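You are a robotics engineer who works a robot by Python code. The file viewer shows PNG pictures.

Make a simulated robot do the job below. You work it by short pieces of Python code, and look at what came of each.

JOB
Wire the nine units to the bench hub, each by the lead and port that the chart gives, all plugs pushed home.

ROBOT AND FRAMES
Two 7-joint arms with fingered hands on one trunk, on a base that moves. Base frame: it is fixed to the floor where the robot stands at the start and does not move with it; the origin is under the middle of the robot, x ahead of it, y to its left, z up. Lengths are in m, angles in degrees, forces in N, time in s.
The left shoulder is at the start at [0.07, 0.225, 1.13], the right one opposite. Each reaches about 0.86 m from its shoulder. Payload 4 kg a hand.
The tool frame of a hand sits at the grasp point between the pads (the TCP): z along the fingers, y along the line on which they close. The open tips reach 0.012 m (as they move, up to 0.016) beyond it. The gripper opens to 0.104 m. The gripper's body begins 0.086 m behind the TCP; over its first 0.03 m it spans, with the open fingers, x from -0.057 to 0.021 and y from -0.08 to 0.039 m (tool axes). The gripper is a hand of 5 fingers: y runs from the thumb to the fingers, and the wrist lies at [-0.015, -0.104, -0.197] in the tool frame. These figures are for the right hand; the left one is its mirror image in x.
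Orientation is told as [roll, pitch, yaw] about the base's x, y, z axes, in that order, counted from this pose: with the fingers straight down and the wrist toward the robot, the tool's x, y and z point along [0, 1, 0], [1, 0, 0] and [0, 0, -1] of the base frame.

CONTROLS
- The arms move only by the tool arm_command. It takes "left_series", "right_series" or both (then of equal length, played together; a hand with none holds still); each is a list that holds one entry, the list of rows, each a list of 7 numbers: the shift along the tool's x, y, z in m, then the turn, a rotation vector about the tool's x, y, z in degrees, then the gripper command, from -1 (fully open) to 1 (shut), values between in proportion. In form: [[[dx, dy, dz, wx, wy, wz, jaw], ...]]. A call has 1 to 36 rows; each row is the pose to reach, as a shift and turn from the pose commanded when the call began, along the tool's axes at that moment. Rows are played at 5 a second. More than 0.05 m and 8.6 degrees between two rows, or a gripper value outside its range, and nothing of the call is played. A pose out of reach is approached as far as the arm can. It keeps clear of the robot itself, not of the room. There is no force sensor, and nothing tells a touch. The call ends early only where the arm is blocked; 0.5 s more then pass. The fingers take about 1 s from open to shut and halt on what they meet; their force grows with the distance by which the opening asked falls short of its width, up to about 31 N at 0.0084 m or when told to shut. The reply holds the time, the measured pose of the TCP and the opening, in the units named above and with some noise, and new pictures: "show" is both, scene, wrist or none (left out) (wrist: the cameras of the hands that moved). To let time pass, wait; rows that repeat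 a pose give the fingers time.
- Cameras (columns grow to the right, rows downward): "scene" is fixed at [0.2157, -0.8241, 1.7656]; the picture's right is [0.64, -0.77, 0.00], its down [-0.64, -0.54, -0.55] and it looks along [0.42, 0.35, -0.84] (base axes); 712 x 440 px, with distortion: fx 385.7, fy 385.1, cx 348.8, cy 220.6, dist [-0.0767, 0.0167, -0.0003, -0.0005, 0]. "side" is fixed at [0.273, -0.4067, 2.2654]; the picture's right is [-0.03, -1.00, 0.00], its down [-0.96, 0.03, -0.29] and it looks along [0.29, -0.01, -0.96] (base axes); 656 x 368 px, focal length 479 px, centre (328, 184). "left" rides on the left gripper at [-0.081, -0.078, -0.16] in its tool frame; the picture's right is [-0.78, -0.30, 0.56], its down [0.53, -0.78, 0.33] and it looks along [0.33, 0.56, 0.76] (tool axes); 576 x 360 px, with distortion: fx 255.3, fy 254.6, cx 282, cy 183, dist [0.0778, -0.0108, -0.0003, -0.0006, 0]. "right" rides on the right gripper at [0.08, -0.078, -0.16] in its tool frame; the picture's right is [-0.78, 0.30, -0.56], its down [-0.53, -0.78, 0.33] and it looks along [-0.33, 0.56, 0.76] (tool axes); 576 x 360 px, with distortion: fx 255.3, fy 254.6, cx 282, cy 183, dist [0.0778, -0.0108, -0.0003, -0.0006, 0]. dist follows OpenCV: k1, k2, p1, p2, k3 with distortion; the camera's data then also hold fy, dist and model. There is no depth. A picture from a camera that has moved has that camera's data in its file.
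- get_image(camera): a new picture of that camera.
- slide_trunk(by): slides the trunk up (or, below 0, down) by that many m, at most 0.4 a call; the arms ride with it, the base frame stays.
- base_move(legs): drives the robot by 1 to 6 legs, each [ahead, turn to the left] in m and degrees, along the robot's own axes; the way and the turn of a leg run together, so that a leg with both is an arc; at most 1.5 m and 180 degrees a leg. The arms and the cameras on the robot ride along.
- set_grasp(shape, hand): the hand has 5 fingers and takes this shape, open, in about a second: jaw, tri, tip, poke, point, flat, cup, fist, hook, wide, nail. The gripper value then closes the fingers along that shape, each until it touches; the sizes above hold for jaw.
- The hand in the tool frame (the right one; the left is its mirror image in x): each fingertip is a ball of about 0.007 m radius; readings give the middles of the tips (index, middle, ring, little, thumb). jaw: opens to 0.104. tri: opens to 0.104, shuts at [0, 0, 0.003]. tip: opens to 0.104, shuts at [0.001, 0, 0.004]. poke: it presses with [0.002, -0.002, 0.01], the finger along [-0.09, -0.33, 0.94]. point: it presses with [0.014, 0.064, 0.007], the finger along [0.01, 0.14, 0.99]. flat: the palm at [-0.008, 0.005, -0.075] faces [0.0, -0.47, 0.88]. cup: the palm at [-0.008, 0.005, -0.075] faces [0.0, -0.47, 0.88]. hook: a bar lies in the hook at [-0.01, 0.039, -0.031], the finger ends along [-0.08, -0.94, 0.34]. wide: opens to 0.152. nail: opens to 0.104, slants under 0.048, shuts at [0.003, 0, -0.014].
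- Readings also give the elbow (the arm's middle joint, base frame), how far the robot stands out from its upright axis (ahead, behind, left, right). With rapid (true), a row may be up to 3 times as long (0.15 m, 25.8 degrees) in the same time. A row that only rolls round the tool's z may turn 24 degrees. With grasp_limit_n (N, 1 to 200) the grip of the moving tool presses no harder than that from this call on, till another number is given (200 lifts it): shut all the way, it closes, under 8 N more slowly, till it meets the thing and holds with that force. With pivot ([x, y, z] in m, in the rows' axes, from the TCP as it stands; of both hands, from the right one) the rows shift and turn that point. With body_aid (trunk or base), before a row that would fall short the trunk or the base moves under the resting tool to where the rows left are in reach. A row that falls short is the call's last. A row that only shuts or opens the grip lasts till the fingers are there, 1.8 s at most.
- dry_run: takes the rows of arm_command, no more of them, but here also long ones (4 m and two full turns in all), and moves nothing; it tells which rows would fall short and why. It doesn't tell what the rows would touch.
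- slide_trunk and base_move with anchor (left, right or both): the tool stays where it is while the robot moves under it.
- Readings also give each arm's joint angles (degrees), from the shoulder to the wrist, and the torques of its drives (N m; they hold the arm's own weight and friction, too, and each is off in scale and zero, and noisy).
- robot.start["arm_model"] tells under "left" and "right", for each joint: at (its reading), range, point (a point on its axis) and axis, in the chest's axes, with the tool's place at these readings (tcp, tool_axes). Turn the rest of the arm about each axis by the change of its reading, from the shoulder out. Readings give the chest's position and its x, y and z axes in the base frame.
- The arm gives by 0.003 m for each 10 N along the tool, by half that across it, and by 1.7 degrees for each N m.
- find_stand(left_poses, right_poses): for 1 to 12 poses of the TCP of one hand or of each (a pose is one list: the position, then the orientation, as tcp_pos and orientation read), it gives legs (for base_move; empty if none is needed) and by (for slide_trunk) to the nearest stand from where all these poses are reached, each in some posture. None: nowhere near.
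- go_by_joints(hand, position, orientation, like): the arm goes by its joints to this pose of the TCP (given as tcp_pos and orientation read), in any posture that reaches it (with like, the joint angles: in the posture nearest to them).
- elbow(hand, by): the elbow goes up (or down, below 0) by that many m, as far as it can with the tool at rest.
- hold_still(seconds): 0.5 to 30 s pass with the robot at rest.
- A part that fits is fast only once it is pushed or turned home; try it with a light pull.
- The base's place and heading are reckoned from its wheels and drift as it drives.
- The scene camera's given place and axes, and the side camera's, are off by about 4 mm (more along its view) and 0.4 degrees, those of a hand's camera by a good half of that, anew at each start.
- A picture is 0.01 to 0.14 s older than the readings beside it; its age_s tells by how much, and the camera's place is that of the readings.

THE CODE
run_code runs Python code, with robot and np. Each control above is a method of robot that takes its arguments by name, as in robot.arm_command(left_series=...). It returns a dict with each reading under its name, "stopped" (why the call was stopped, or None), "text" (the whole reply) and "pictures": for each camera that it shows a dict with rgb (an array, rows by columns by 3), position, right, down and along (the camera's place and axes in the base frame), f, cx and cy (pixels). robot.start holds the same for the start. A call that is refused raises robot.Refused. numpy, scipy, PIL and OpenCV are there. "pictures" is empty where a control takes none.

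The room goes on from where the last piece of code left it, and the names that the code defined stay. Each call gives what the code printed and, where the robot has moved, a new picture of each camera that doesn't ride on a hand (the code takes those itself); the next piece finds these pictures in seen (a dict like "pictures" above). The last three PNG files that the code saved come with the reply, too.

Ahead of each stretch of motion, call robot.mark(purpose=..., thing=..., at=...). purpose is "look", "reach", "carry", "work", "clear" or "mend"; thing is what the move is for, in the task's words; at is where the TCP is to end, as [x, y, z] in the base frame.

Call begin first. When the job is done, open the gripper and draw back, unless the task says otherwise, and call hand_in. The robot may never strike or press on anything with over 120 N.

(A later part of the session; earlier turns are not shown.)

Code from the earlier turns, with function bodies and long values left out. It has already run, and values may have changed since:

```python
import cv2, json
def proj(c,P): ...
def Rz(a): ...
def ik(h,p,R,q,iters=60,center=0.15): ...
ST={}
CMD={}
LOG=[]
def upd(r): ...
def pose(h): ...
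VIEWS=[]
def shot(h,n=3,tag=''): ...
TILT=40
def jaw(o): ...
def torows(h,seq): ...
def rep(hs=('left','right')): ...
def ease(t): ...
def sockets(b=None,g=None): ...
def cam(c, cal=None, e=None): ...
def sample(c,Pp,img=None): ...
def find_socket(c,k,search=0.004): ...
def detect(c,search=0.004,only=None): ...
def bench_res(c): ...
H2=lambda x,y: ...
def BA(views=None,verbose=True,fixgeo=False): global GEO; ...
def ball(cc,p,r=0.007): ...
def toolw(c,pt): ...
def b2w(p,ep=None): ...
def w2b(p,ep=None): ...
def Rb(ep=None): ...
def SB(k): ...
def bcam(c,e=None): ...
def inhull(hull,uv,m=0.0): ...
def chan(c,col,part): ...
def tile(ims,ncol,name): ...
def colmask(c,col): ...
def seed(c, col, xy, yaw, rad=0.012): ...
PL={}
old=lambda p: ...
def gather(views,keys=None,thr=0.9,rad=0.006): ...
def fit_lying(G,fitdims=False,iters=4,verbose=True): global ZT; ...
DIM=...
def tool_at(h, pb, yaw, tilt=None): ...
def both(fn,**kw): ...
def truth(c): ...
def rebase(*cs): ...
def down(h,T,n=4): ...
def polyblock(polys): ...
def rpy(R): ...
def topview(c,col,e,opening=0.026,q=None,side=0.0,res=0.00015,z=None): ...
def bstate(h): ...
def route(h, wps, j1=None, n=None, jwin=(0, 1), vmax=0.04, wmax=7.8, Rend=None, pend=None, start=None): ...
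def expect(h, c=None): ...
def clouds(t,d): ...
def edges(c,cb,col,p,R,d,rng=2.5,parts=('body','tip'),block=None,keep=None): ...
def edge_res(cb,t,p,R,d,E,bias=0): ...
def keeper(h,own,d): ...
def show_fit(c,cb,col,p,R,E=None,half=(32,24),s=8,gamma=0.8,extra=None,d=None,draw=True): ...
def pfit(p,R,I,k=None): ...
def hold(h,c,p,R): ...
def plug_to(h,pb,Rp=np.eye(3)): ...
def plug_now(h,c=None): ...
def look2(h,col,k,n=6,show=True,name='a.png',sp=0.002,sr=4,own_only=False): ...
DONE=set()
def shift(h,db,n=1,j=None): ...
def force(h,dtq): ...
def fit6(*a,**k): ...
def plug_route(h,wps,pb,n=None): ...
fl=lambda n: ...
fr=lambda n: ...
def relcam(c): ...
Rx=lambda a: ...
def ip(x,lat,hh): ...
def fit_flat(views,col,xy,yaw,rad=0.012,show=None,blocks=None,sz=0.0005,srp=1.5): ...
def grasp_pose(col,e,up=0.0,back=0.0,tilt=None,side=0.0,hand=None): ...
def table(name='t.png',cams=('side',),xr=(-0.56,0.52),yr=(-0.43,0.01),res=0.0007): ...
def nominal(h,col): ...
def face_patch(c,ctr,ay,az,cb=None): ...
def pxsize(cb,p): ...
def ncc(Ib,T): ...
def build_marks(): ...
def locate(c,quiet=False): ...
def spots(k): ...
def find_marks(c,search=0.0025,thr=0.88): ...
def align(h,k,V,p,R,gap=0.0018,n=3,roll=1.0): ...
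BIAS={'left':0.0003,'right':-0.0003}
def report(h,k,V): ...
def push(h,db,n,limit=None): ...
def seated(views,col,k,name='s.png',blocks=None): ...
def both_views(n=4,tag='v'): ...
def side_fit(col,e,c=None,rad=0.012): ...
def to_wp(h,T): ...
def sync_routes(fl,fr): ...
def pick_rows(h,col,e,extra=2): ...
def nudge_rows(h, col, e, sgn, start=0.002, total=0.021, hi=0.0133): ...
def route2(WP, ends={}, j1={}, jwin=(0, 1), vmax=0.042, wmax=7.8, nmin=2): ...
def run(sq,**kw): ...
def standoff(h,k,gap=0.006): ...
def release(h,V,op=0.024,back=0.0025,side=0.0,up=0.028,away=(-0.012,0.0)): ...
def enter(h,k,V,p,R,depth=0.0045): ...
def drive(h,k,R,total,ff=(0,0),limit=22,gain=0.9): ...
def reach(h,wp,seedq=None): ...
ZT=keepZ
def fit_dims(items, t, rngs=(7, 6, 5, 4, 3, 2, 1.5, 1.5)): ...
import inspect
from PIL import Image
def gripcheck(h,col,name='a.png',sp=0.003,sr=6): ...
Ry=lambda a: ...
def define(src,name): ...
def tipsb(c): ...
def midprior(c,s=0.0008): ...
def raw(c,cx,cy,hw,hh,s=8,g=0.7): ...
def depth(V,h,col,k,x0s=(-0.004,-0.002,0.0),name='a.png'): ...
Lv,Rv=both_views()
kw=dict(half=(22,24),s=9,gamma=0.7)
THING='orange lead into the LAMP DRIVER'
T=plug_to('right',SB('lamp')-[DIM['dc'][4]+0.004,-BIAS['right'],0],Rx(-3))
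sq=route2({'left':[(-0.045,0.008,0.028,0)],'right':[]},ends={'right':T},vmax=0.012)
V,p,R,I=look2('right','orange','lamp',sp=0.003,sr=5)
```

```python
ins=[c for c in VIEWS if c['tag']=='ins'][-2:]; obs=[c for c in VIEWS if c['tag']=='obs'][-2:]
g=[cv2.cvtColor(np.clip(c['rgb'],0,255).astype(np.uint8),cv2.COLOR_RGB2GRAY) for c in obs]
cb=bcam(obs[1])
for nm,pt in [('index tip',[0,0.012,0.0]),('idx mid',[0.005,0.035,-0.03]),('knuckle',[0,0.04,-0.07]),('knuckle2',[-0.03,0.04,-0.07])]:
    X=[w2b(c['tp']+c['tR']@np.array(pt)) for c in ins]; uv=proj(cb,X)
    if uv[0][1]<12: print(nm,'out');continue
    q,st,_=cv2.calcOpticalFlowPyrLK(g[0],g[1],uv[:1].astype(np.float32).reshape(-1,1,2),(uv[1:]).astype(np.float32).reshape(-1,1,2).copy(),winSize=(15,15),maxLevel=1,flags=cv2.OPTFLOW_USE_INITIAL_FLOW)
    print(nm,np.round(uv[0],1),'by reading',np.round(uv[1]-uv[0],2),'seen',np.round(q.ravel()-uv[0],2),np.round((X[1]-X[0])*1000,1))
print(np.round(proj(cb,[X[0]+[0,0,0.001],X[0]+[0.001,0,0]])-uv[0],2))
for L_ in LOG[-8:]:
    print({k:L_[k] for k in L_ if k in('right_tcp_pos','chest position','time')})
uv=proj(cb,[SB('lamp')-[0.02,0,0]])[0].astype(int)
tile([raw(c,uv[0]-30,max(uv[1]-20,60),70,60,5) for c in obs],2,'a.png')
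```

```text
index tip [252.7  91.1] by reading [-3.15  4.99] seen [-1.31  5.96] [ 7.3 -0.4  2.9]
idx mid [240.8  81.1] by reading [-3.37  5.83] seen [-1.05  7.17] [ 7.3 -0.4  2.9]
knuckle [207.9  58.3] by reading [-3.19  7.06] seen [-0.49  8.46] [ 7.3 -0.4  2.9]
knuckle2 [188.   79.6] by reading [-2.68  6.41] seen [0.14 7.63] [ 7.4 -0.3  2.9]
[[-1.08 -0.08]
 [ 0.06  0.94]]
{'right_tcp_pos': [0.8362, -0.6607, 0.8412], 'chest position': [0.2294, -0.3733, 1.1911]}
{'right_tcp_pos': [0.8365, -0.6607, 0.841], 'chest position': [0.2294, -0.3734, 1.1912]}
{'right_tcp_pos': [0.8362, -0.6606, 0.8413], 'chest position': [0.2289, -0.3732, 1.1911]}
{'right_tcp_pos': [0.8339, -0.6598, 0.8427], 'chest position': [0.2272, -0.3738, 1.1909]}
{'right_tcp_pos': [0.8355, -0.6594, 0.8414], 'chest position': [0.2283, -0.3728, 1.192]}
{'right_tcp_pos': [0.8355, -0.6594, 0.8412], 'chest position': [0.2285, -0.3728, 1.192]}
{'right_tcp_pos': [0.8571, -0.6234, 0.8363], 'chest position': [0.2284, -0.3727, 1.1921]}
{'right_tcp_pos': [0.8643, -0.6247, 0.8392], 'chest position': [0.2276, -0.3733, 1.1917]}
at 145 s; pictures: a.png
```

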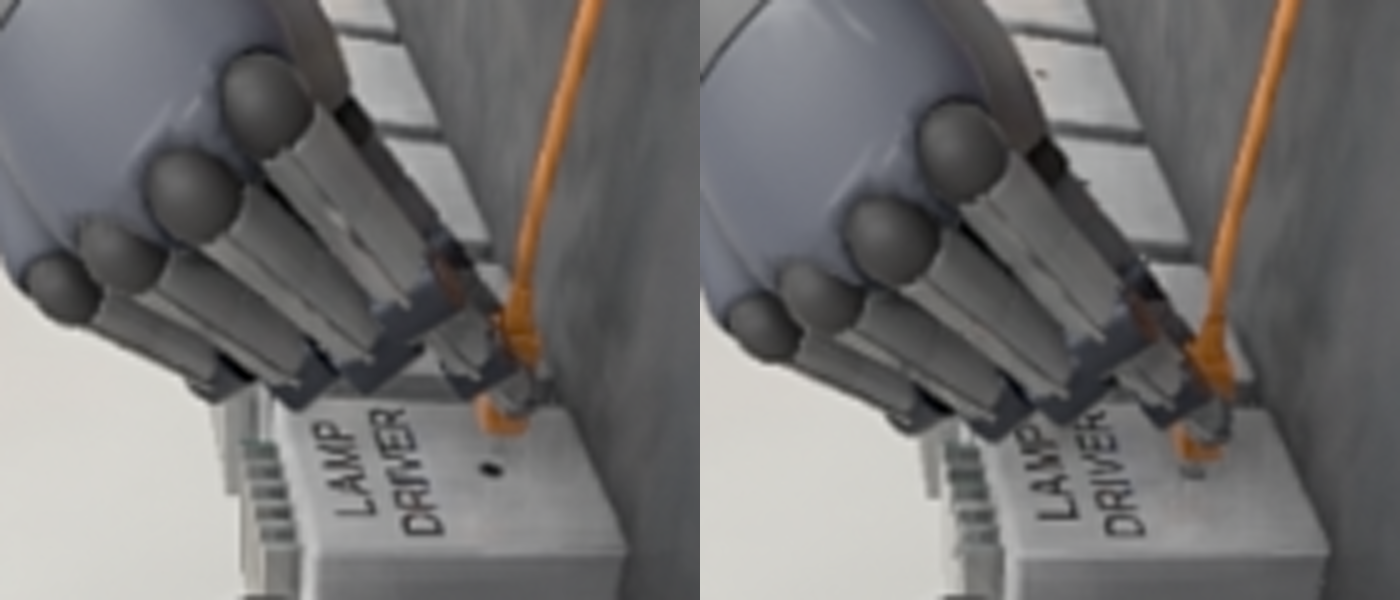

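```python
define(inspect.getsource(locate).replace('e[:3]/0.0007','e[:3]/0.0012'),'locate2')
def FF(h,k):
    w=SB(k)[1]
    return (-0.0005+0.007*(0.195-w),-0.0007) if h=='left' else (0.0005-0.007*(w+0.255),-0.0007)
drive('right','lamp',Rz(1.2)@Ry(0.6),0.0135,FF('right','lamp'))
def look3(h,col,k,n=6):
    o='left' if h=='right' else 'right'; V=[shot(h,n,'ins'),shot(o,n,'obs')]
    for c in V:
        detect(c,0.003); [c['obs'].pop(kk,None) for kk in list(DONE)+[k]]; locate(c)
    p,R,I=depth(V,h,col,k); report(h,k,V); return V,p,R,I
V,p,R,I=look3('right','orange','lamp')
```

```text
right t 146.1 p [ 0.8731 -0.6253  0.8372] err mm [-7.94  0.71  2.44] deg [0.01 0.57 0.35] open 0.0055 idx [ 2.8 11.5  5. ] thb [ 2.2 -8.2  1.9] q [66, 43, -87, 73, 122, -28, -106]
tilt [-0.0016, 0.0001, 1.0]
right e [-0.6  0.1 -0.  -1.1 -1.   0.9] sockets ['h3', 'h4', 'h7', 'h8'] marks ['fan', 'h3', 'h4', 'h5'] 10 rms px 0.12
left e [ 0.2 -1.3 -1.1 -1.6 -1.  -2.5] sockets ['h3', 'h4', 'h7', 'h8', 'h9', 'buzz', 'mic'] marks ['h3', 'h6', 'lamp'] 7 rms px 0.17
front [0.53 0.69 0.23] rpy [-5.3 -0.5 -1. ] tip [9.33 0.54 0.31] +- [0.27 0.47 0.35] [2.  0.5 0.7] [37, 33] 0.63
front [0.65 0.65 0.19] rpy [-4.2 -0.4 -1. ] tip [9.45 0.5  0.25] +- [0.28 0.47 0.35] [2.3 0.5 0.7] [37, 33] 0.64
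front [0.57 0.7  0.21] rpy [-5.2 -0.4 -1. ] tip [9.37 0.55 0.28] +- [0.27 0.47 0.35] [2.  0.5 0.7] [38, 33] 0.64
tips in plug frame [[-19.7, 9.9, 1.9], [-19.8, -10.1, 1.4]]
   by hand pose [0.55 0.1  1.29] commanded [ 9.2   0.22 -0.95]
at 146 s; pictures: scene, side, a.png
```

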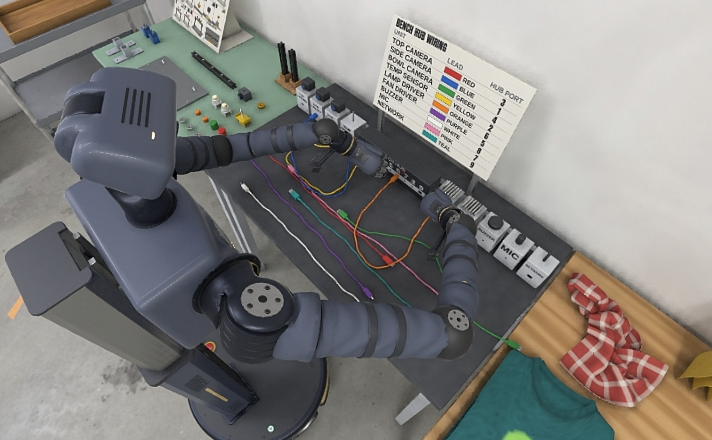

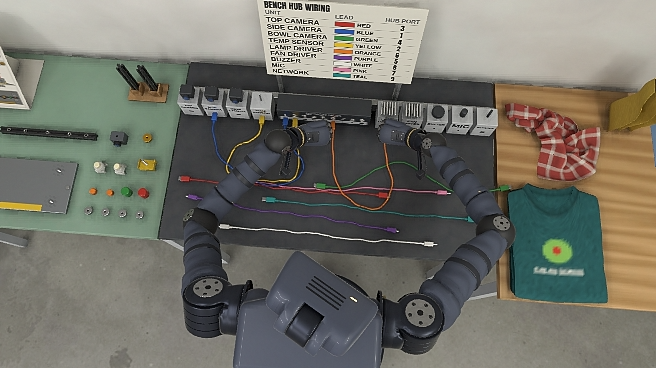

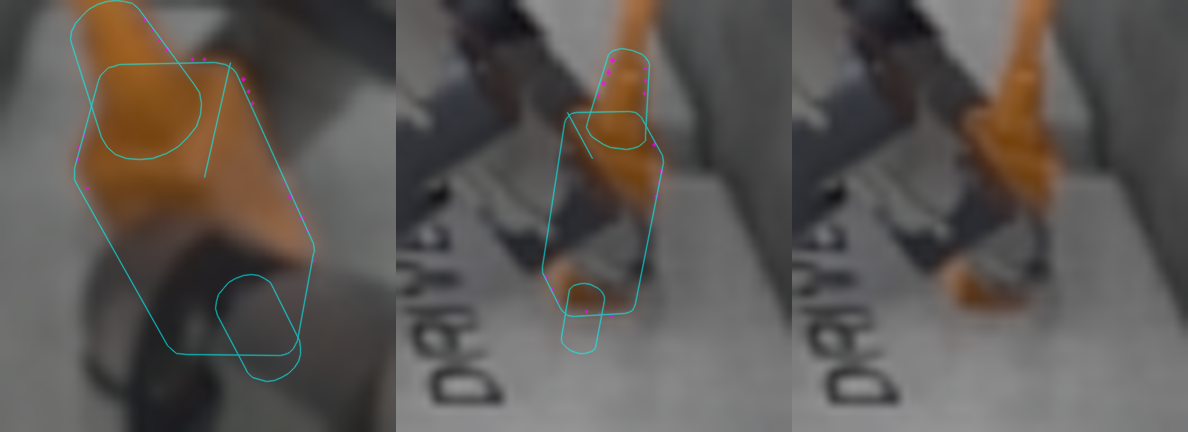

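```python
release('right',V,op=0.024,up=0.028,away=(-0.012,-0.006))
DONE.add('lamp')
Lv,Rv=both_views(); seated([Rv,Lv],'orange','lamp')
Image.fromarray(np.hstack([Lv['rgb'],Rv['rgb']]).astype(np.uint8)).resize((1728,540)).save('b.png')
c=table(xr=(-0.66,0.52))
```

```text
right t 148.1 p [ 0.8702 -0.625   0.8398] err mm [ 0.21 -0.06  2.62] deg [-0.02  0.18  0.32] open 0.0273 idx [ 0.2 19.2  3.2] thb [  0.4 -20.4   2.3] q [66, 44, -87, 75, 121, -26, -104]
right t 149.5 p [ 0.8563 -0.6302  0.8673] err mm [-1.06 -0.72  2.12] deg [-0.02  0.18  0.32] open 0.0275 idx [ 0.2 19.2  3.2] thb [  0.4 -20.4   2.3] q [70, 48, -89, 82, 118, -26, -98]
left e [ 0.1  0.2  0.1 -0.8 -2.9 -2.4] sockets ['h3', 'h4', 'h7', 'h8', 'h9', 'fan', 'buzz', 'mic'] marks ['h3', 'h6', 'lamp'] 13 rms px 0.2
right e [-0.6  0.6  0.6 -2.5 -1.6 -1.3] sockets ['bowl', 'h4', 'h7', 'h8', 'h9', 'fan'] marks ['fan', 'h4', 'h5', 'h6', 'lamp'] 20 rms px 0.17
front [-0.31  0.37  0.25] rpy [3.4 1.8 0.3] tip [ 8.48  0.42 -0.03] +- [0.21 0.19 0.18] [0.9 0.3 0.3] [90, 72] 0.75
at 149 s; pictures: scene, side, s.png, b.png, t.png
```

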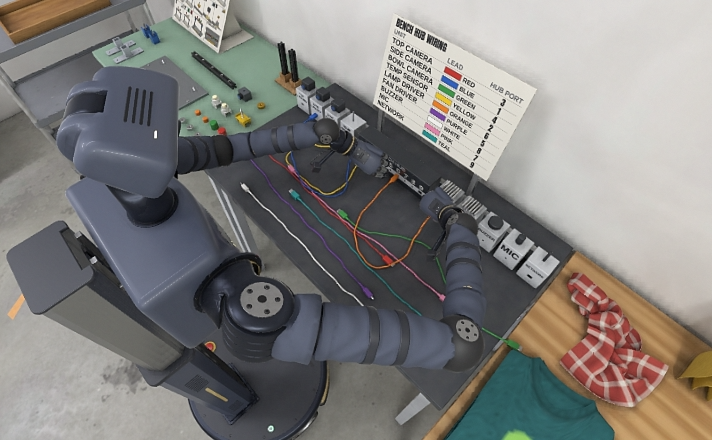

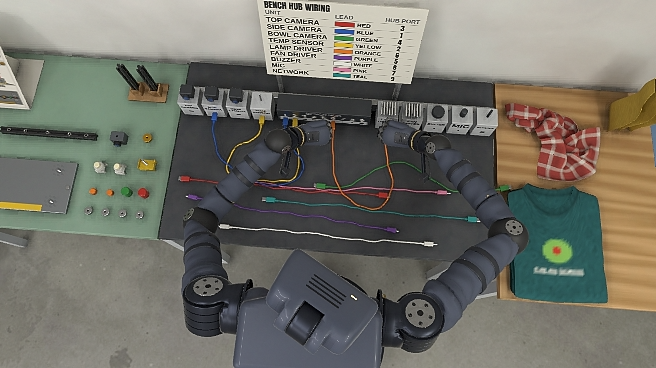

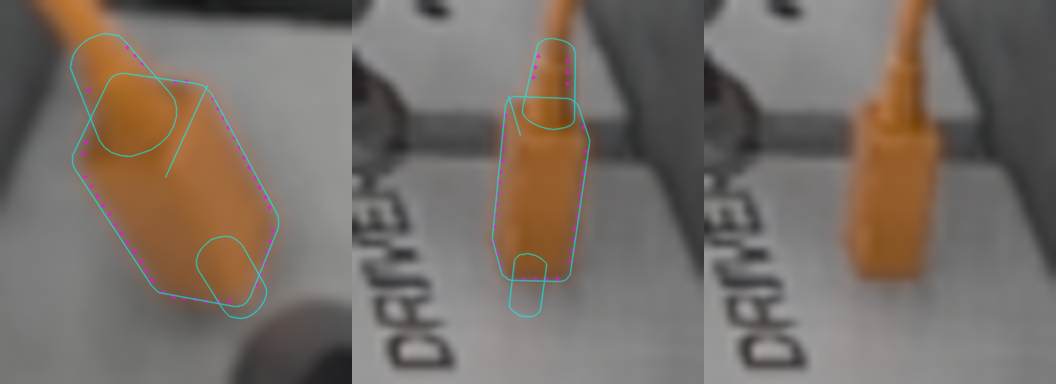

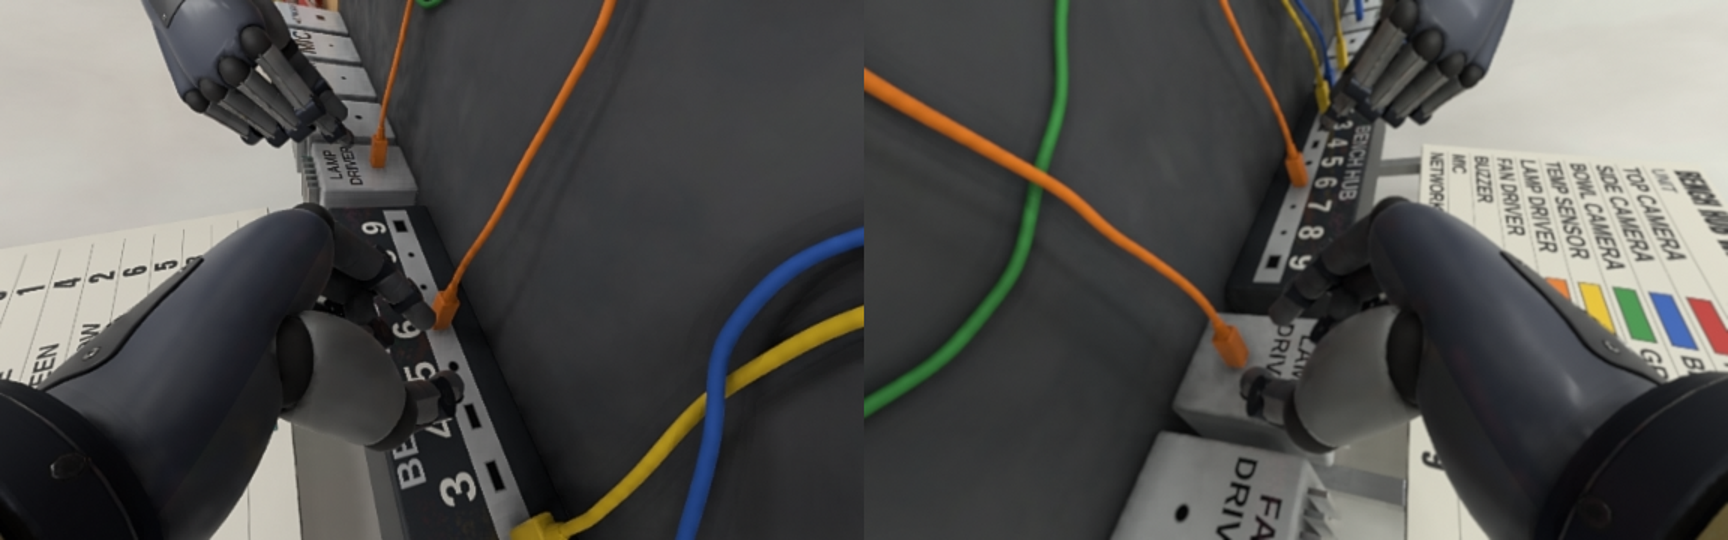

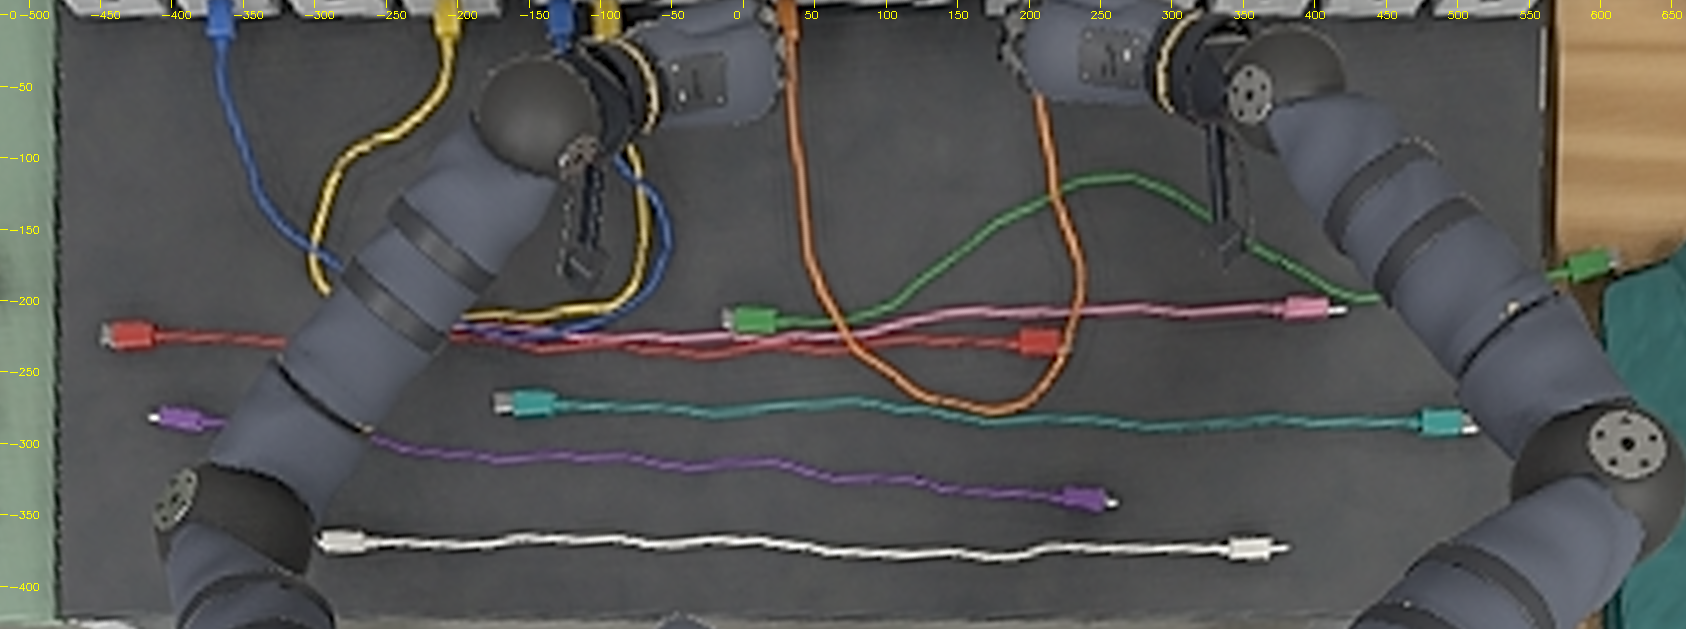

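```python
rebase(Lv,Rv)
print(PL['green','L'])
for hd,tl in((89,40),(84,40),(80,40),(84,44)): reach('left',(-0.214,-0.013,-0.025,hd,tl))
reach('left',(-0.195,-0.013,-0.025,86,40))
for hd in (90,75,60):
    reach('left',(-0.31,0.27,0.09,hd,40)); reach('right',(-0.31,-0.33,0.09,-hd,40))
for hd in (75,60,45): reach('left',(-0.28,0.42,0.13,hd,40)); reach('right',(-0.28,-0.13,0.13,-hd,40))
```

```text
[-0.2143  0.0042 88.9   ]
left (-0.214, -0.013, -0.025, 89, 40) [  75   -4 -115   87   41 -106   85] err 0.0 margin 9
left (-0.214, -0.013, -0.025, 84, 40) [  74   -2 -114   90   36 -106   81] err 0.0 margin 9
left (-0.214, -0.013, -0.025, 80, 40) [  73    0 -113   93   31 -105   78] err 0.0 margin 10
left (-0.214, -0.013, -0.025, 84, 44) [  25   -7  -60   87  -39 -107   25] err 0.0 margin 8
left (-0.195, -0.013, -0.025, 86, 40) [  73   -2 -111   86   35 -105   78] err 0.0 margin 10
left (-0.31, 0.27, 0.09, 90, 40) [  47   56  -73  144   11 -115   52] err 0.027 margin 0
right (-0.31, -0.33, 0.09, -90, 40) [  47   56  -74  144   11 -115   52] err 0.028 margin 0
left (-0.31, 0.27, 0.09, 75, 40) [  35   65  -64  144    5 -104   40] err 0.039 margin 0
right (-0.31, -0.33, 0.09, -75, 40) [  35   64  -64  144    5 -105   40] err 0.04 margin 0
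left (-0.31, 0.27, 0.09, 60, 40) [ 32  78 -64 144   5 -82  36] err 0.068 margin 0
right (-0.31, -0.33, 0.09, -60, 40) [ 32  78 -64 144   4 -83  36] err 0.07 margin 0
left (-0.28, 0.42, 0.13, 75, 40) [ 77  98 -94 140  24 -65  32] err 0.0 margin 4
right (-0.28, -0.13, 0.13, -75, 40) [ 114    5 -123  131   62  -98   98] err 0.0 margin 13
left (-0.28, 0.42, 0.13, 60, 40) [ 35 109 -61 138  19 -39  35] err 0.0 margin 6
right (-0.28, -0.13, 0.13, -60, 40) [ 107   15 -120  138   46  -99   84] err 0.0 margin 6
left (-0.28, 0.42, 0.13, 45, 40) [ 36 114 -65 133  20 -18  24] err 0.0 margin 11
right (-0.28, -0.13, 0.13, -45, 40) [  61   32  -82  144   14 -109   31] err 0.001 margin 0
at 149 s; pictures: none, as the robot has not moved
```

```python
def marg(h,wp,dz=0.0):
    p,R=tool_at(h,wp[:3],wp[3],wp[4] if len(wp)>4 else TILT); Cx=np.array(ST['chest axes']); c=np.array(ST['chest position'])+[0,0,dz]; best=-99
    for q0 in ([47,10,-70,85,-5,-100,44],[80,15,-115,90,30,-95,75],[60,50,-80,90,20,-70,30]):
        r=ik(h,Cx@(p-c),Cx@R,q0,50); best=max(best,r[2] if r[1]<0.001 else -r[1]*1000)
    return int(round(best))
T=[('left',(-0.31,0.27,0.03,90)),('left',(-0.31,0.27,0.06,90)),('left',(-0.31,0.27,0.06,75)),('left',(-0.29,0.27,0.09,85)),('left',(-0.25,0.35,0.15,45)),('right',(-0.25,-0.05,0.15,-40)),
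   ('left',(-0.017,0.435,0.003,0)),('left',(-0.017,-0.124,0.003,0)),('right',(-0.017,-0.515,0.003,0)),('right',(-0.017,0.062,0.003,0)),('left',(-0.367,0.272,-0.025,90)),('right',(-0.372,-0.348,-0.025,-90)),('right',(-0.229,-0.15,-0.025,-90)),('right',(-0.339,-0.233,-0.025,-92)),('left',(-0.214,-0.013,-0.025,86))]
for h,w in T: print(h,w,[marg(h,w,dz) for dz in(0,0.04,0.08)])
```

```text
left (-0.31, 0.27, 0.03, 90) [3, 8, 14]
left (-0.31, 0.27, 0.06, 90) [2, 4, 10]
left (-0.31, 0.27, 0.06, 75) [-17, 3, 9]
left (-0.29, 0.27, 0.09, 85) [1, 5, 10]
left (-0.25, 0.35, 0.15, 45) [5, 7, 10]
right (-0.25, -0.05, 0.15, -40) [12, 13, 16]
left (-0.017, 0.435, 0.003, 0) [31, 16, -11]
left (-0.017, -0.124, 0.003, 0) [31, 29, 26]
right (-0.017, -0.515, 0.003, 0) [21, -6, -20]
right (-0.017, 0.062, 0.003, 0) [32, 30, 26]
left (-0.367, 0.272, -0.025, 90) [6, 13, 19]
right (-0.372, -0.348, -0.025, -90) [5, 12, 19]
right (-0.229, -0.15, -0.025, -90) [9, 11, 15]
right (-0.339, -0.233, -0.025, -92) [16, 16, 17]
left (-0.214, -0.013, -0.025, 86) [9, 11, 15]
at 149 s; pictures: none, as the robot has not moved
```

```python
T=tool_at('left',(-0.208,-0.013,0.004),86)
robot.mark(purpose='reach',thing='green lead, plug for the BOWL CAMERA',at=T[0].tolist())
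z0=ST['chest position'][2]
r=upd(robot.slide_trunk(by=0.04)); print(r['stopped'],ST['chest position'],z0)
for h in('left','right'): CMD[h][0]=CMD[h][0]+[0,0,0.04]; print(h,np.round((pose(h)[0]-CMD[h][0])*1000,1),bstate(h))
WP={'left':[(-0.13,0.0,0.06,45),(-0.208,-0.013,0.004,86)],'right':[(-0.10,-0.27,0.065,-45),(-0.165,-0.335,0.035,-88)]}
sq=route2(WP,j1={'left':jaw(0.028),'right':jaw(0.028)})
print(run(sq))
Lv,Rv=both_views()
PL['green','L'],ia=fit_flat([Lv],'green',PL['green','L'][:2],89,rad=0.008)
tile(ia+[topview(Lv,'green','L',0.028)],3,'a.png')
Image.fromarray(np.hstack([Lv['rgb'],Rv['rgb']]).astype(np.uint8)).resize((1728,540)).save('b.png')
print(np.round((truth(Rv)[0]-CMD['right'][0])*1000,1),np.round((truth(Lv)[0]-CMD['left'][0])*1000,1))
```

```text
None [0.2295, -0.3728, 1.2293] 1.1909
left [ 1.3  0.2 -1.8] [-0.045   0.0076  0.0694 -0.2251 40.1735]
right [ 0.2 -1.4 -1.3] [-0.0339 -0.2107  0.0739  2.849  39.4872]
DRY 15 every row is in reach
left fingertips at the last pose, as now bent (base frame): [[0.727, -0.416, 0.836], [0.7, -0.437, 0.881], [0.698, -0.429, 0.897], [0.697, -0.423, 0.909], [0.688, -0.409, 0.837]]
right fingertips at the last pose, as now bent (base frame): [[0.732, -0.742, 0.865], [0.712, -0.713, 0.91], [0.708, -0.72, 0.927], [0.707, -0.726, 0.94], [0.694, -0.737, 0.867]]
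left t 154.1 p [ 0.7072 -0.4148  0.8395] err mm [-1.05  0.2   1.51] deg [0.06 0.29 0.31] open 0.0258 idx [-0.9 21.5  4.2] thb [ -0.2 -21.9   3. ] q [29, -4, -62, 87, -30, -108, 32]
right t 154.1 p [ 0.7144 -0.7378  0.8674] err mm [ 1.22 -1.11 -1.59] deg [ 0.13  0.29 -0.19] open 0.0272 idx [ 0.2 21.2  3.8] thb [  0.7 -22.4   3. ] q [49, 47, -77, 109, 8, -93, 47]
True
left e [-0.4 -0.4  0.1 -1.1 -0.5 -1.2] sockets ['h3', 'h4', 'h5', 'h7', 'h8'] marks ['h3', 'h4', 'h5', 'h6'] 10 rms px 0.17
right e [-0.1  1.6  0.1 -0.  -0.1 -1.1] sockets ['fan', 'buzz'] marks ['buzz', 'fan'] 34 rms px 0.09
green 0.85 front [-215.08    3.59  -26.59] rpy [-0.2  0.7 88.6] tip [-214.85   13.39  -26.72] +- [0.34 0.66 0.4 ] [1.  0.6 0.5] [110] 0.48
[ 1.1  0.5 -1.5] [-1.4 -0.2  1.6]
at 154 s; pictures: scene, side, a.png, b.png
```

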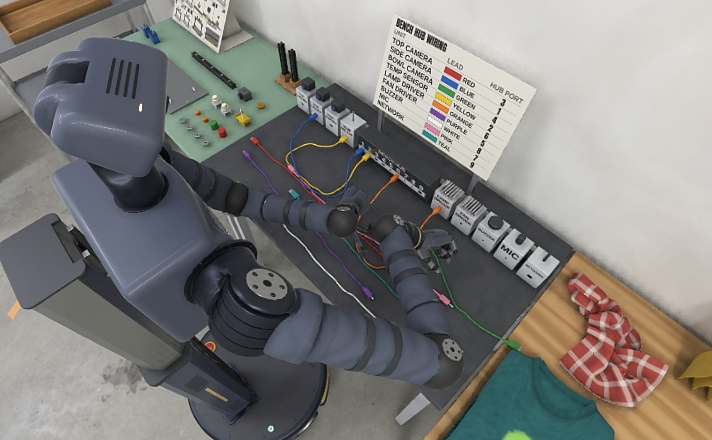

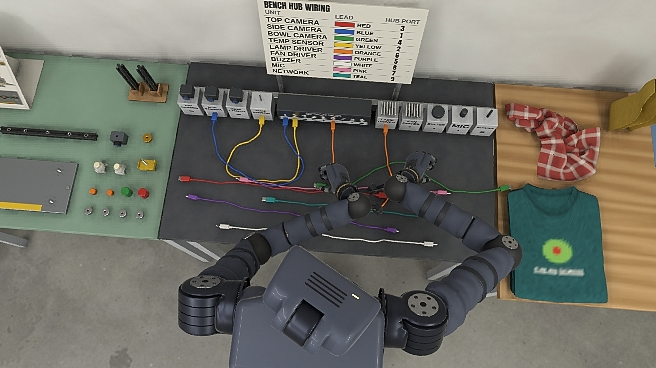

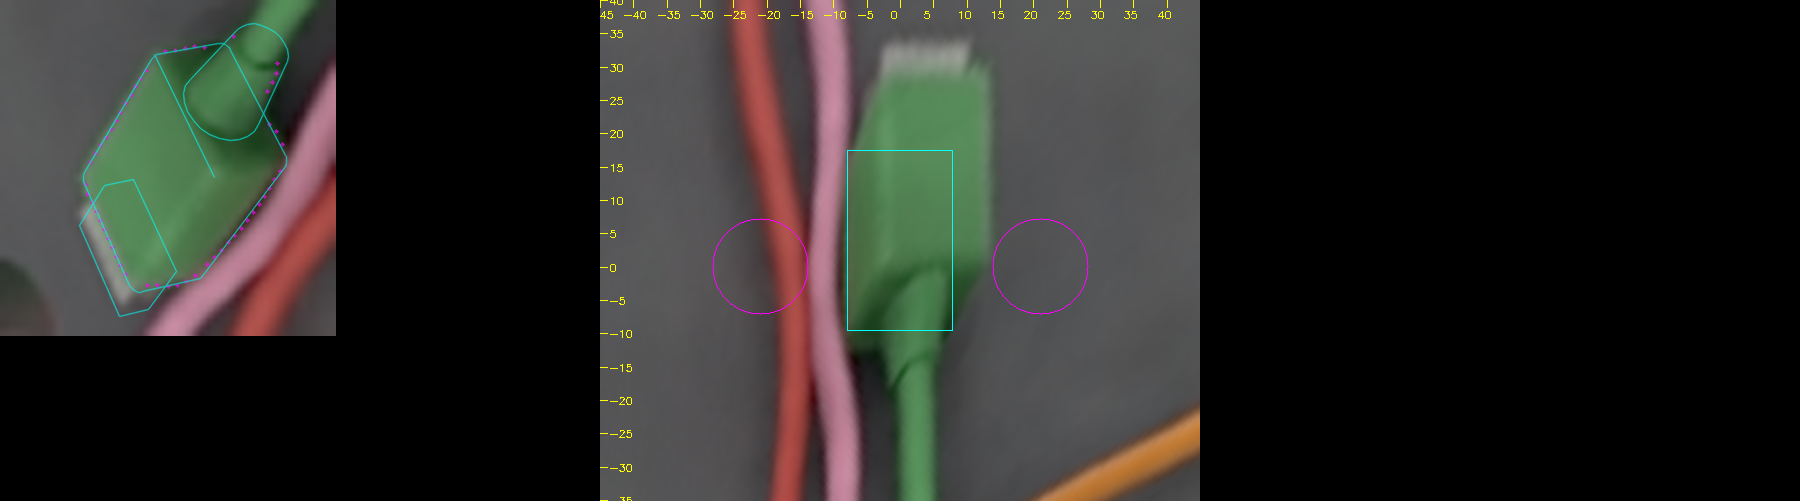

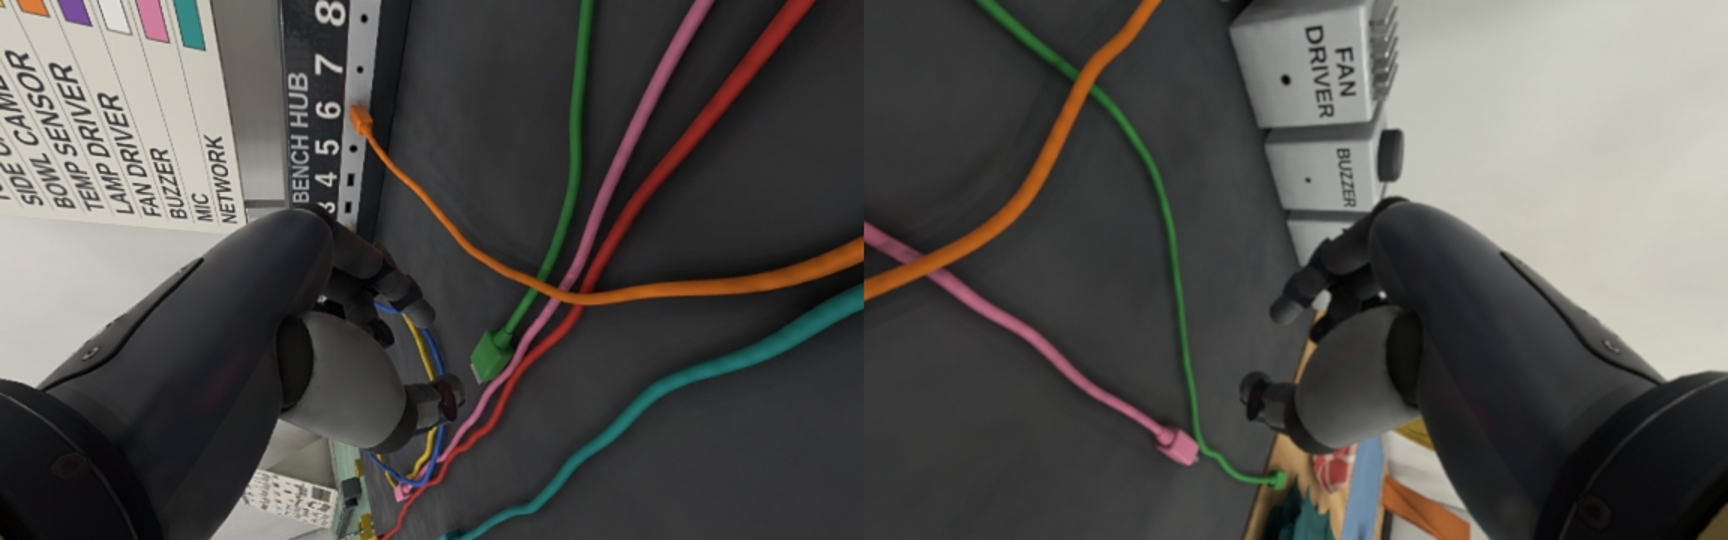

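```python
PL['green','L'][2]=87.5
sq=nudge_rows('left','green','L',-1,hi=0.0125)
robot.mark(purpose='reach',thing='green lead, plug for the BOWL CAMERA',at=sq[-1][0].tolist())
print(run({'left':sq}))
Lv=shot('left',4,'pre'); detect(Lv,0.003); [Lv['obs'].pop(k,None) for k in DONE]; locate(Lv)
print(bstate('left'), np.round((truth(Lv)[0]-CMD['left'][0])*1000,1),np.round(tipsb(Lv)*1000,1).tolist())
q,ia=fit_flat([Lv],'green',[-0.200,0.0036],88,rad=0.008)
tile(ia+[raw(Lv,310,245,55,45,5)],3,'a.png')
```

```text
DRY 8 every row is in reach
left fingertips at the last pose, as now bent (base frame): [[0.741, -0.419, 0.806], [0.713, -0.44, 0.851], [0.711, -0.433, 0.868], [0.71, -0.427, 0.88], [0.699, -0.413, 0.807]]
left t 156.1 p [ 0.7194 -0.4193  0.8107] err mm [-1.72 -0.96  1.91] deg [0.13 0.18 0.11] open 0.0259 idx [-0.1 20.1  3.5] thb [  1.7 -21.8   2.5] q [37, -2, -73, 79, -17, -107, 45]
True
left e [-1.   0.7  0.5  0.2 -1.1  0.1] sockets ['h4', 'h5', 'h7', 'h8'] marks ['h4', 'h5', 'h6'] 9 rms px 0.19
[-0.1949 -0.0148 -0.0252 87.5    40.    ] [-2.7 -0.2  2.4] [[-176.6, -15.6, -22.9], [-218.5, -13.1, -20.9]]
green 0.47 front [-197.93   -1.14  -26.44] rpy [ 0.8  0.4 69.9] tip [-194.56    8.06  -26.51] +- [1.22 1.62 0.84] [1.5 1.5 2.6] [24] 0.66
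at 156 s; pictures: scene, side, a.png
```

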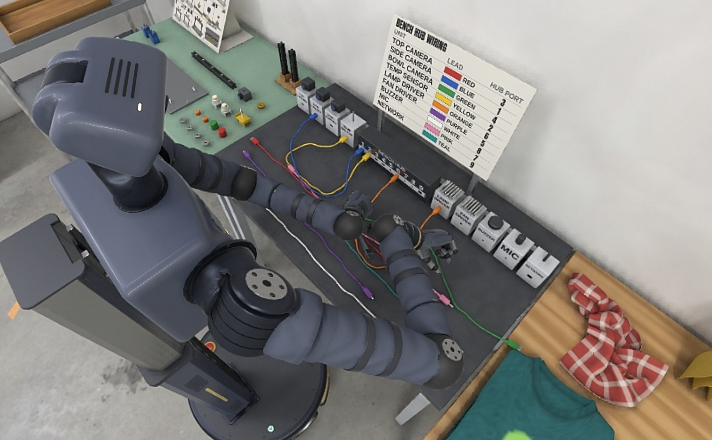

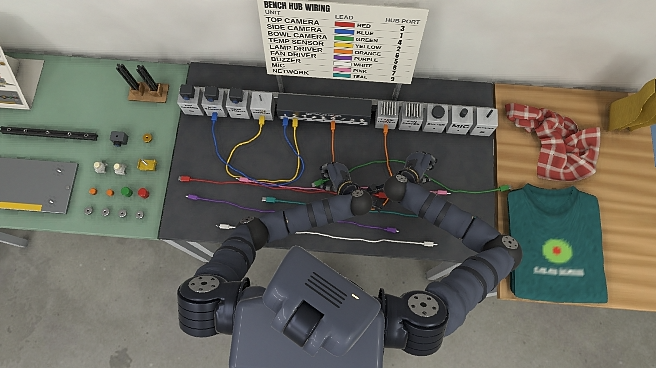

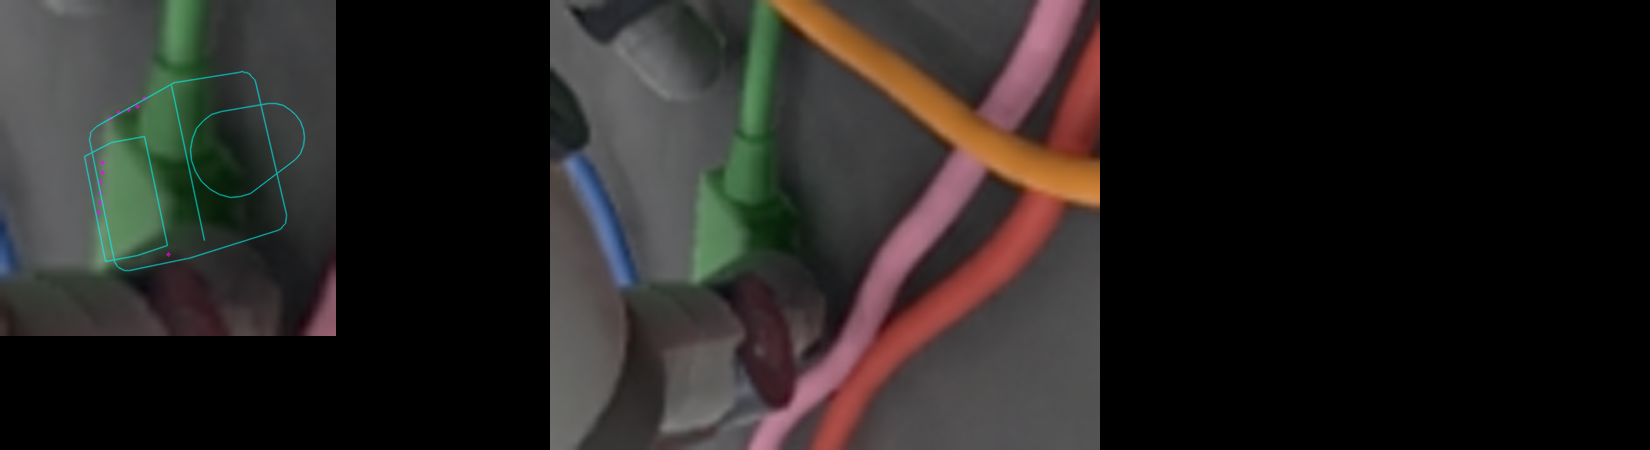

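```python
ims=[]
for yw,x,y in[(100,-0.206,0.003),(108,-0.209,0.002),(104,-0.207,0.007)]:
    p,R,I=fit6([Lv],'green',np.array([x,y,ZT+0.0046]),Rz(yw),h='left',sp=[0.006,0.006,0.0005],sr=[3,1.5,10],soff=0.2,rng0=3.5,iters=8); pfit(p,R,I)
    print(np.round((tipsb(Lv)-p)@R*1000,1).tolist())
    ims.append(show_fit(Lv,I['cbs'][0],'green',p,R,I['E'][0],half=(26,26),s=8,gamma=0.7))
tile(ims,3,'a.png')
```

```text
front [-204.75    4.42  -26.36] rpy [ 1.  -0.1 90.3] tip [-204.81   14.22  -26.33] +- [1.28 1.9  0.84] [2.9 1.5 2.5] [20] 0.62
[[-20.2, -27.9, 4.0], [-17.4, 13.9, 5.2]]
front [-210.31   10.47  -26.71] rpy [  1.3   1.  113.2] tip [-214.17   19.47  -26.89] +- [1.55 1.44 0.81] [2.5 1.4 2.9] [36] 0.39
[[-37.3, -20.6, 3.6], [-18.6, 16.9, 5.1]]
front [-210.11   10.72  -26.82] rpy [  1.4   1.1 112.9] tip [-213.92   19.75  -27.01] +- [1.54 1.43 0.82] [2.5 1.4 2.8] [36] 0.36
[[-37.3, -20.5, 3.6], [-18.8, 17.1, 5.1]]
at 156 s; pictures: a.png
```

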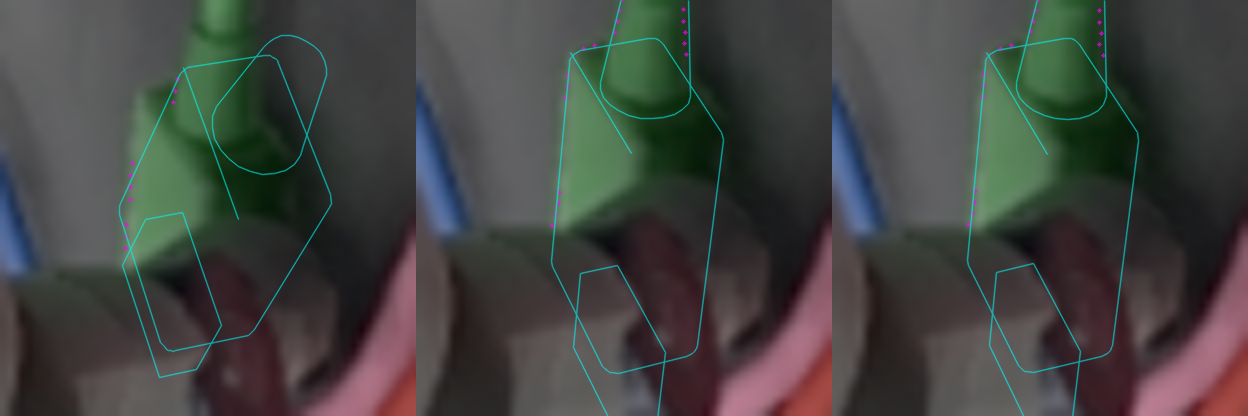

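```python
sq=route2({'left':[(-0.1955,-0.0135,-0.0245,91),(-0.1959,-0.0078,-0.0252,108)],'right':[(-0.16,-0.385,0.037,-88),(-0.155,-0.42,0.04,-88)]},vmax=0.03)
robot.mark(purpose='reach',thing='green lead, plug for the BOWL CAMERA',at=sq['left'][-1][0].tolist())
print(run(sq))
Lv=shot('left',4,'pre'); detect(Lv,0.003); [Lv['obs'].pop(k,None) for k in DONE]; locate(Lv)
print(bstate('left'), np.round((truth(Lv)[0]-CMD['left'][0])*1000,1),np.round(tipsb(Lv)*1000,1).tolist())
p,R,I=fit6([Lv],'green',np.array([-0.2105,0.0095,ZT+0.0046]),Rz(113),h='left',sp=[0.004,0.004,0.0005],sr=[3,1.5,8],soff=0.2,rng0=3.5,iters=8); pfit(p,R,I)
print(np.round((tipsb(Lv)-p)@R*1000,1).tolist())
tile([show_fit(Lv,I['cbs'][0],'green',p,R,I['E'][0],half=(26,26),s=8,gamma=0.7),raw(Lv,310,245,55,45,5)],3,'a.png')
```

```text
DRY 6 every row is in reach
left fingertips at the last pose, as now bent (base frame): [[0.74, -0.404, 0.806], [0.722, -0.434, 0.851], [0.717, -0.428, 0.868], [0.715, -0.423, 0.88], [0.699, -0.412, 0.808]]
right fingertips at the last pose, as now bent (base frame): [[0.734, -0.828, 0.87], [0.712, -0.8, 0.915], [0.708, -0.807, 0.932], [0.707, -0.81, 0.944], [0.692, -0.823, 0.871]]
left t 157.8 p [ 0.7206 -0.413   0.8108] err mm [-0.87 -2.03  2.01] deg [-0.37  0.33  0.11] open 0.0217 idx [-0.5 16.8  3.5] thb [  0.7 -19.1   3.2] q [42, -9, -71, 64, -9, -115, 59]
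right t 157.8 p [ 0.7131 -0.8239  0.8728] err mm [ 0.08 -1.63 -1.19] deg [ 0.03  0.4  -0.09] open 0.0272 idx [ 0.2 21.2  3.8] thb [  0.7 -22.4   3. ] q [49, 58, -74, 108, 11, -81, 44]
True
left e [-0.7 -0.1 -0.8 -0.7 -0.2  2.1] sockets ['h3', 'h4'] marks ['h1', 'h3', 'h4', 'h5'] 12 rms px 0.06
[ -0.1959  -0.0078  -0.0252 108.      40.    ] [-1.5 -2.2  1.2] [[-180.6, -4.4, -24.5], [-214.9, -14.9, -23.3]]
front [-209.24   15.2   -26.6 ] rpy [ -0.1   1.3 120.6] tip [-214.23   23.63  -26.82] +- [0.57 1.57 0.58] [2.6 0.9 1.5] [34] 0.46
[[-31.5, -14.7, 1.3], [-23.1, 20.2, 2.8]]
at 158 s; pictures: scene, side, a.png
```

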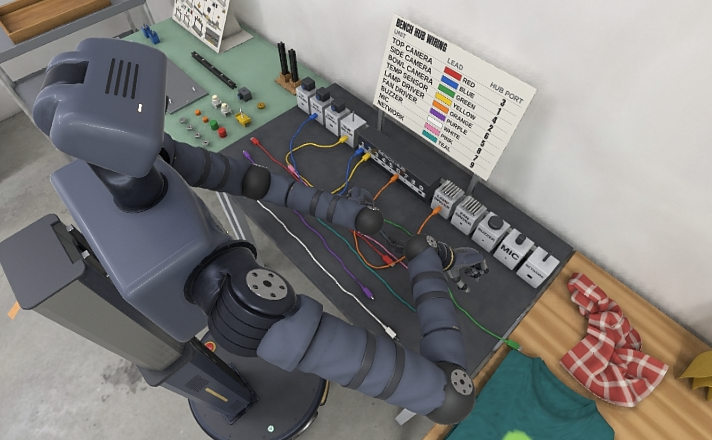

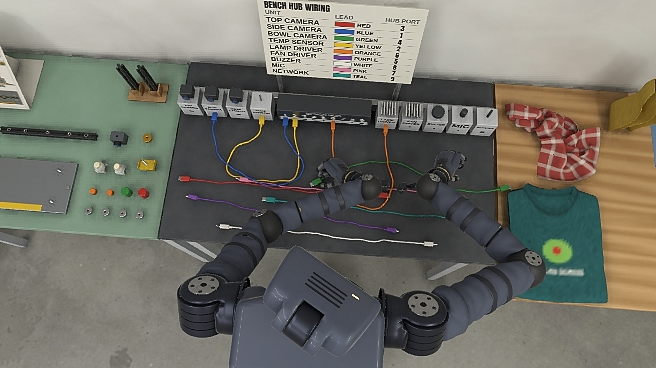

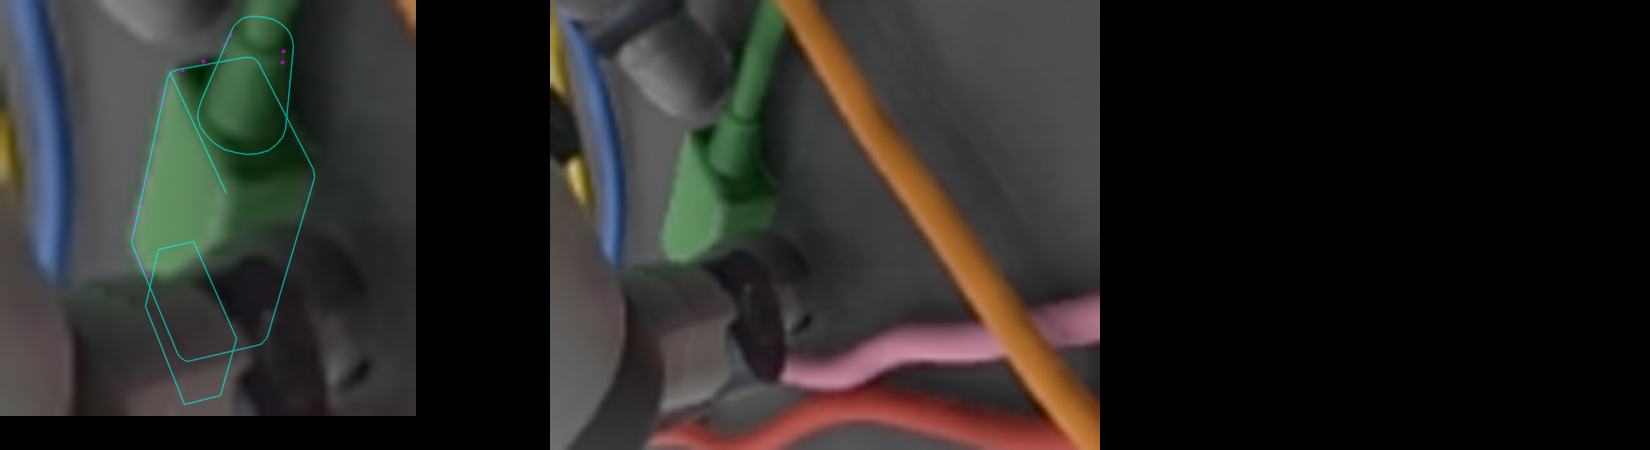

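```python
sq=route('left',[(-0.1975,-0.004,-0.0215,110),(-0.1993,-0.0005,-0.0248,112)],vmax=0.004,n=4)
print(run({'left':sq}))
Lv=shot('left',6,'pre'); detect(Lv,0.003); [Lv['obs'].pop(k,None) for k in DONE]; locate(Lv)
print(bstate('left'), np.round((truth(Lv)[0]-CMD['left'][0])*1000,1),np.round(tipsb(Lv)*1000,1).tolist())
p,R,I=fit6([Lv],'green',np.array([-0.2095,0.0145,ZT+0.0046]),Rz(118),h='left',sp=[0.004,0.004,0.0005],sr=[3,1.5,8],soff=0.2,rng0=3.5,iters=8); pfit(p,R,I)
print(np.round((tipsb(Lv)-p)@R*1000,1).tolist())
tile([show_fit(Lv,I['cbs'][0],'green',p,R,I['E'][0],half=(26,26),s=8,gamma=0.7),raw(Lv,310,245,55,45,5)],3,'a.png')
```

```text
DRY 4 every row is in reach
left fingertips at the last pose, as now bent (base frame): [[0.734, -0.396, 0.807], [0.722, -0.43, 0.854], [0.717, -0.422, 0.87], [0.715, -0.418, 0.882], [0.699, -0.405, 0.808]]
left t 158.8 p [ 0.719  -0.4042  0.8121] err mm [-0.05 -0.97  2.91] deg [-0.12  0.07 -0.19] open 0.0282 idx [-0.1 21.3  3.5] thb [  0.  -23.2   3.6] q [36, -12, -60, 64, -23, -115, 54]
True
left e [-0.3  1.   0.4  0.3 -1.3  1.6] sockets ['h3', 'h4'] marks ['h1', 'h3', 'h4', 'temp'] 12 rms px 0.08
[ -0.1993  -0.0005  -0.0248 112.      40.    ] [-0.3  0.   3.3] [[-179.4, 8.3, -21.7], [-220.7, -8.2, -21.7]]
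front [-209.52   15.06  -26.73] rpy [  1.2   0.9 121.5] tip [-214.63   23.42  -26.88] +- [0.49 1.36 0.51] [2.4 0.8 1.3] [40] 0.27
[[-21.6, -22.1, 5.2], [-14.0, 21.8, 4.4]]
at 159 s; pictures: scene, side, a.png
```

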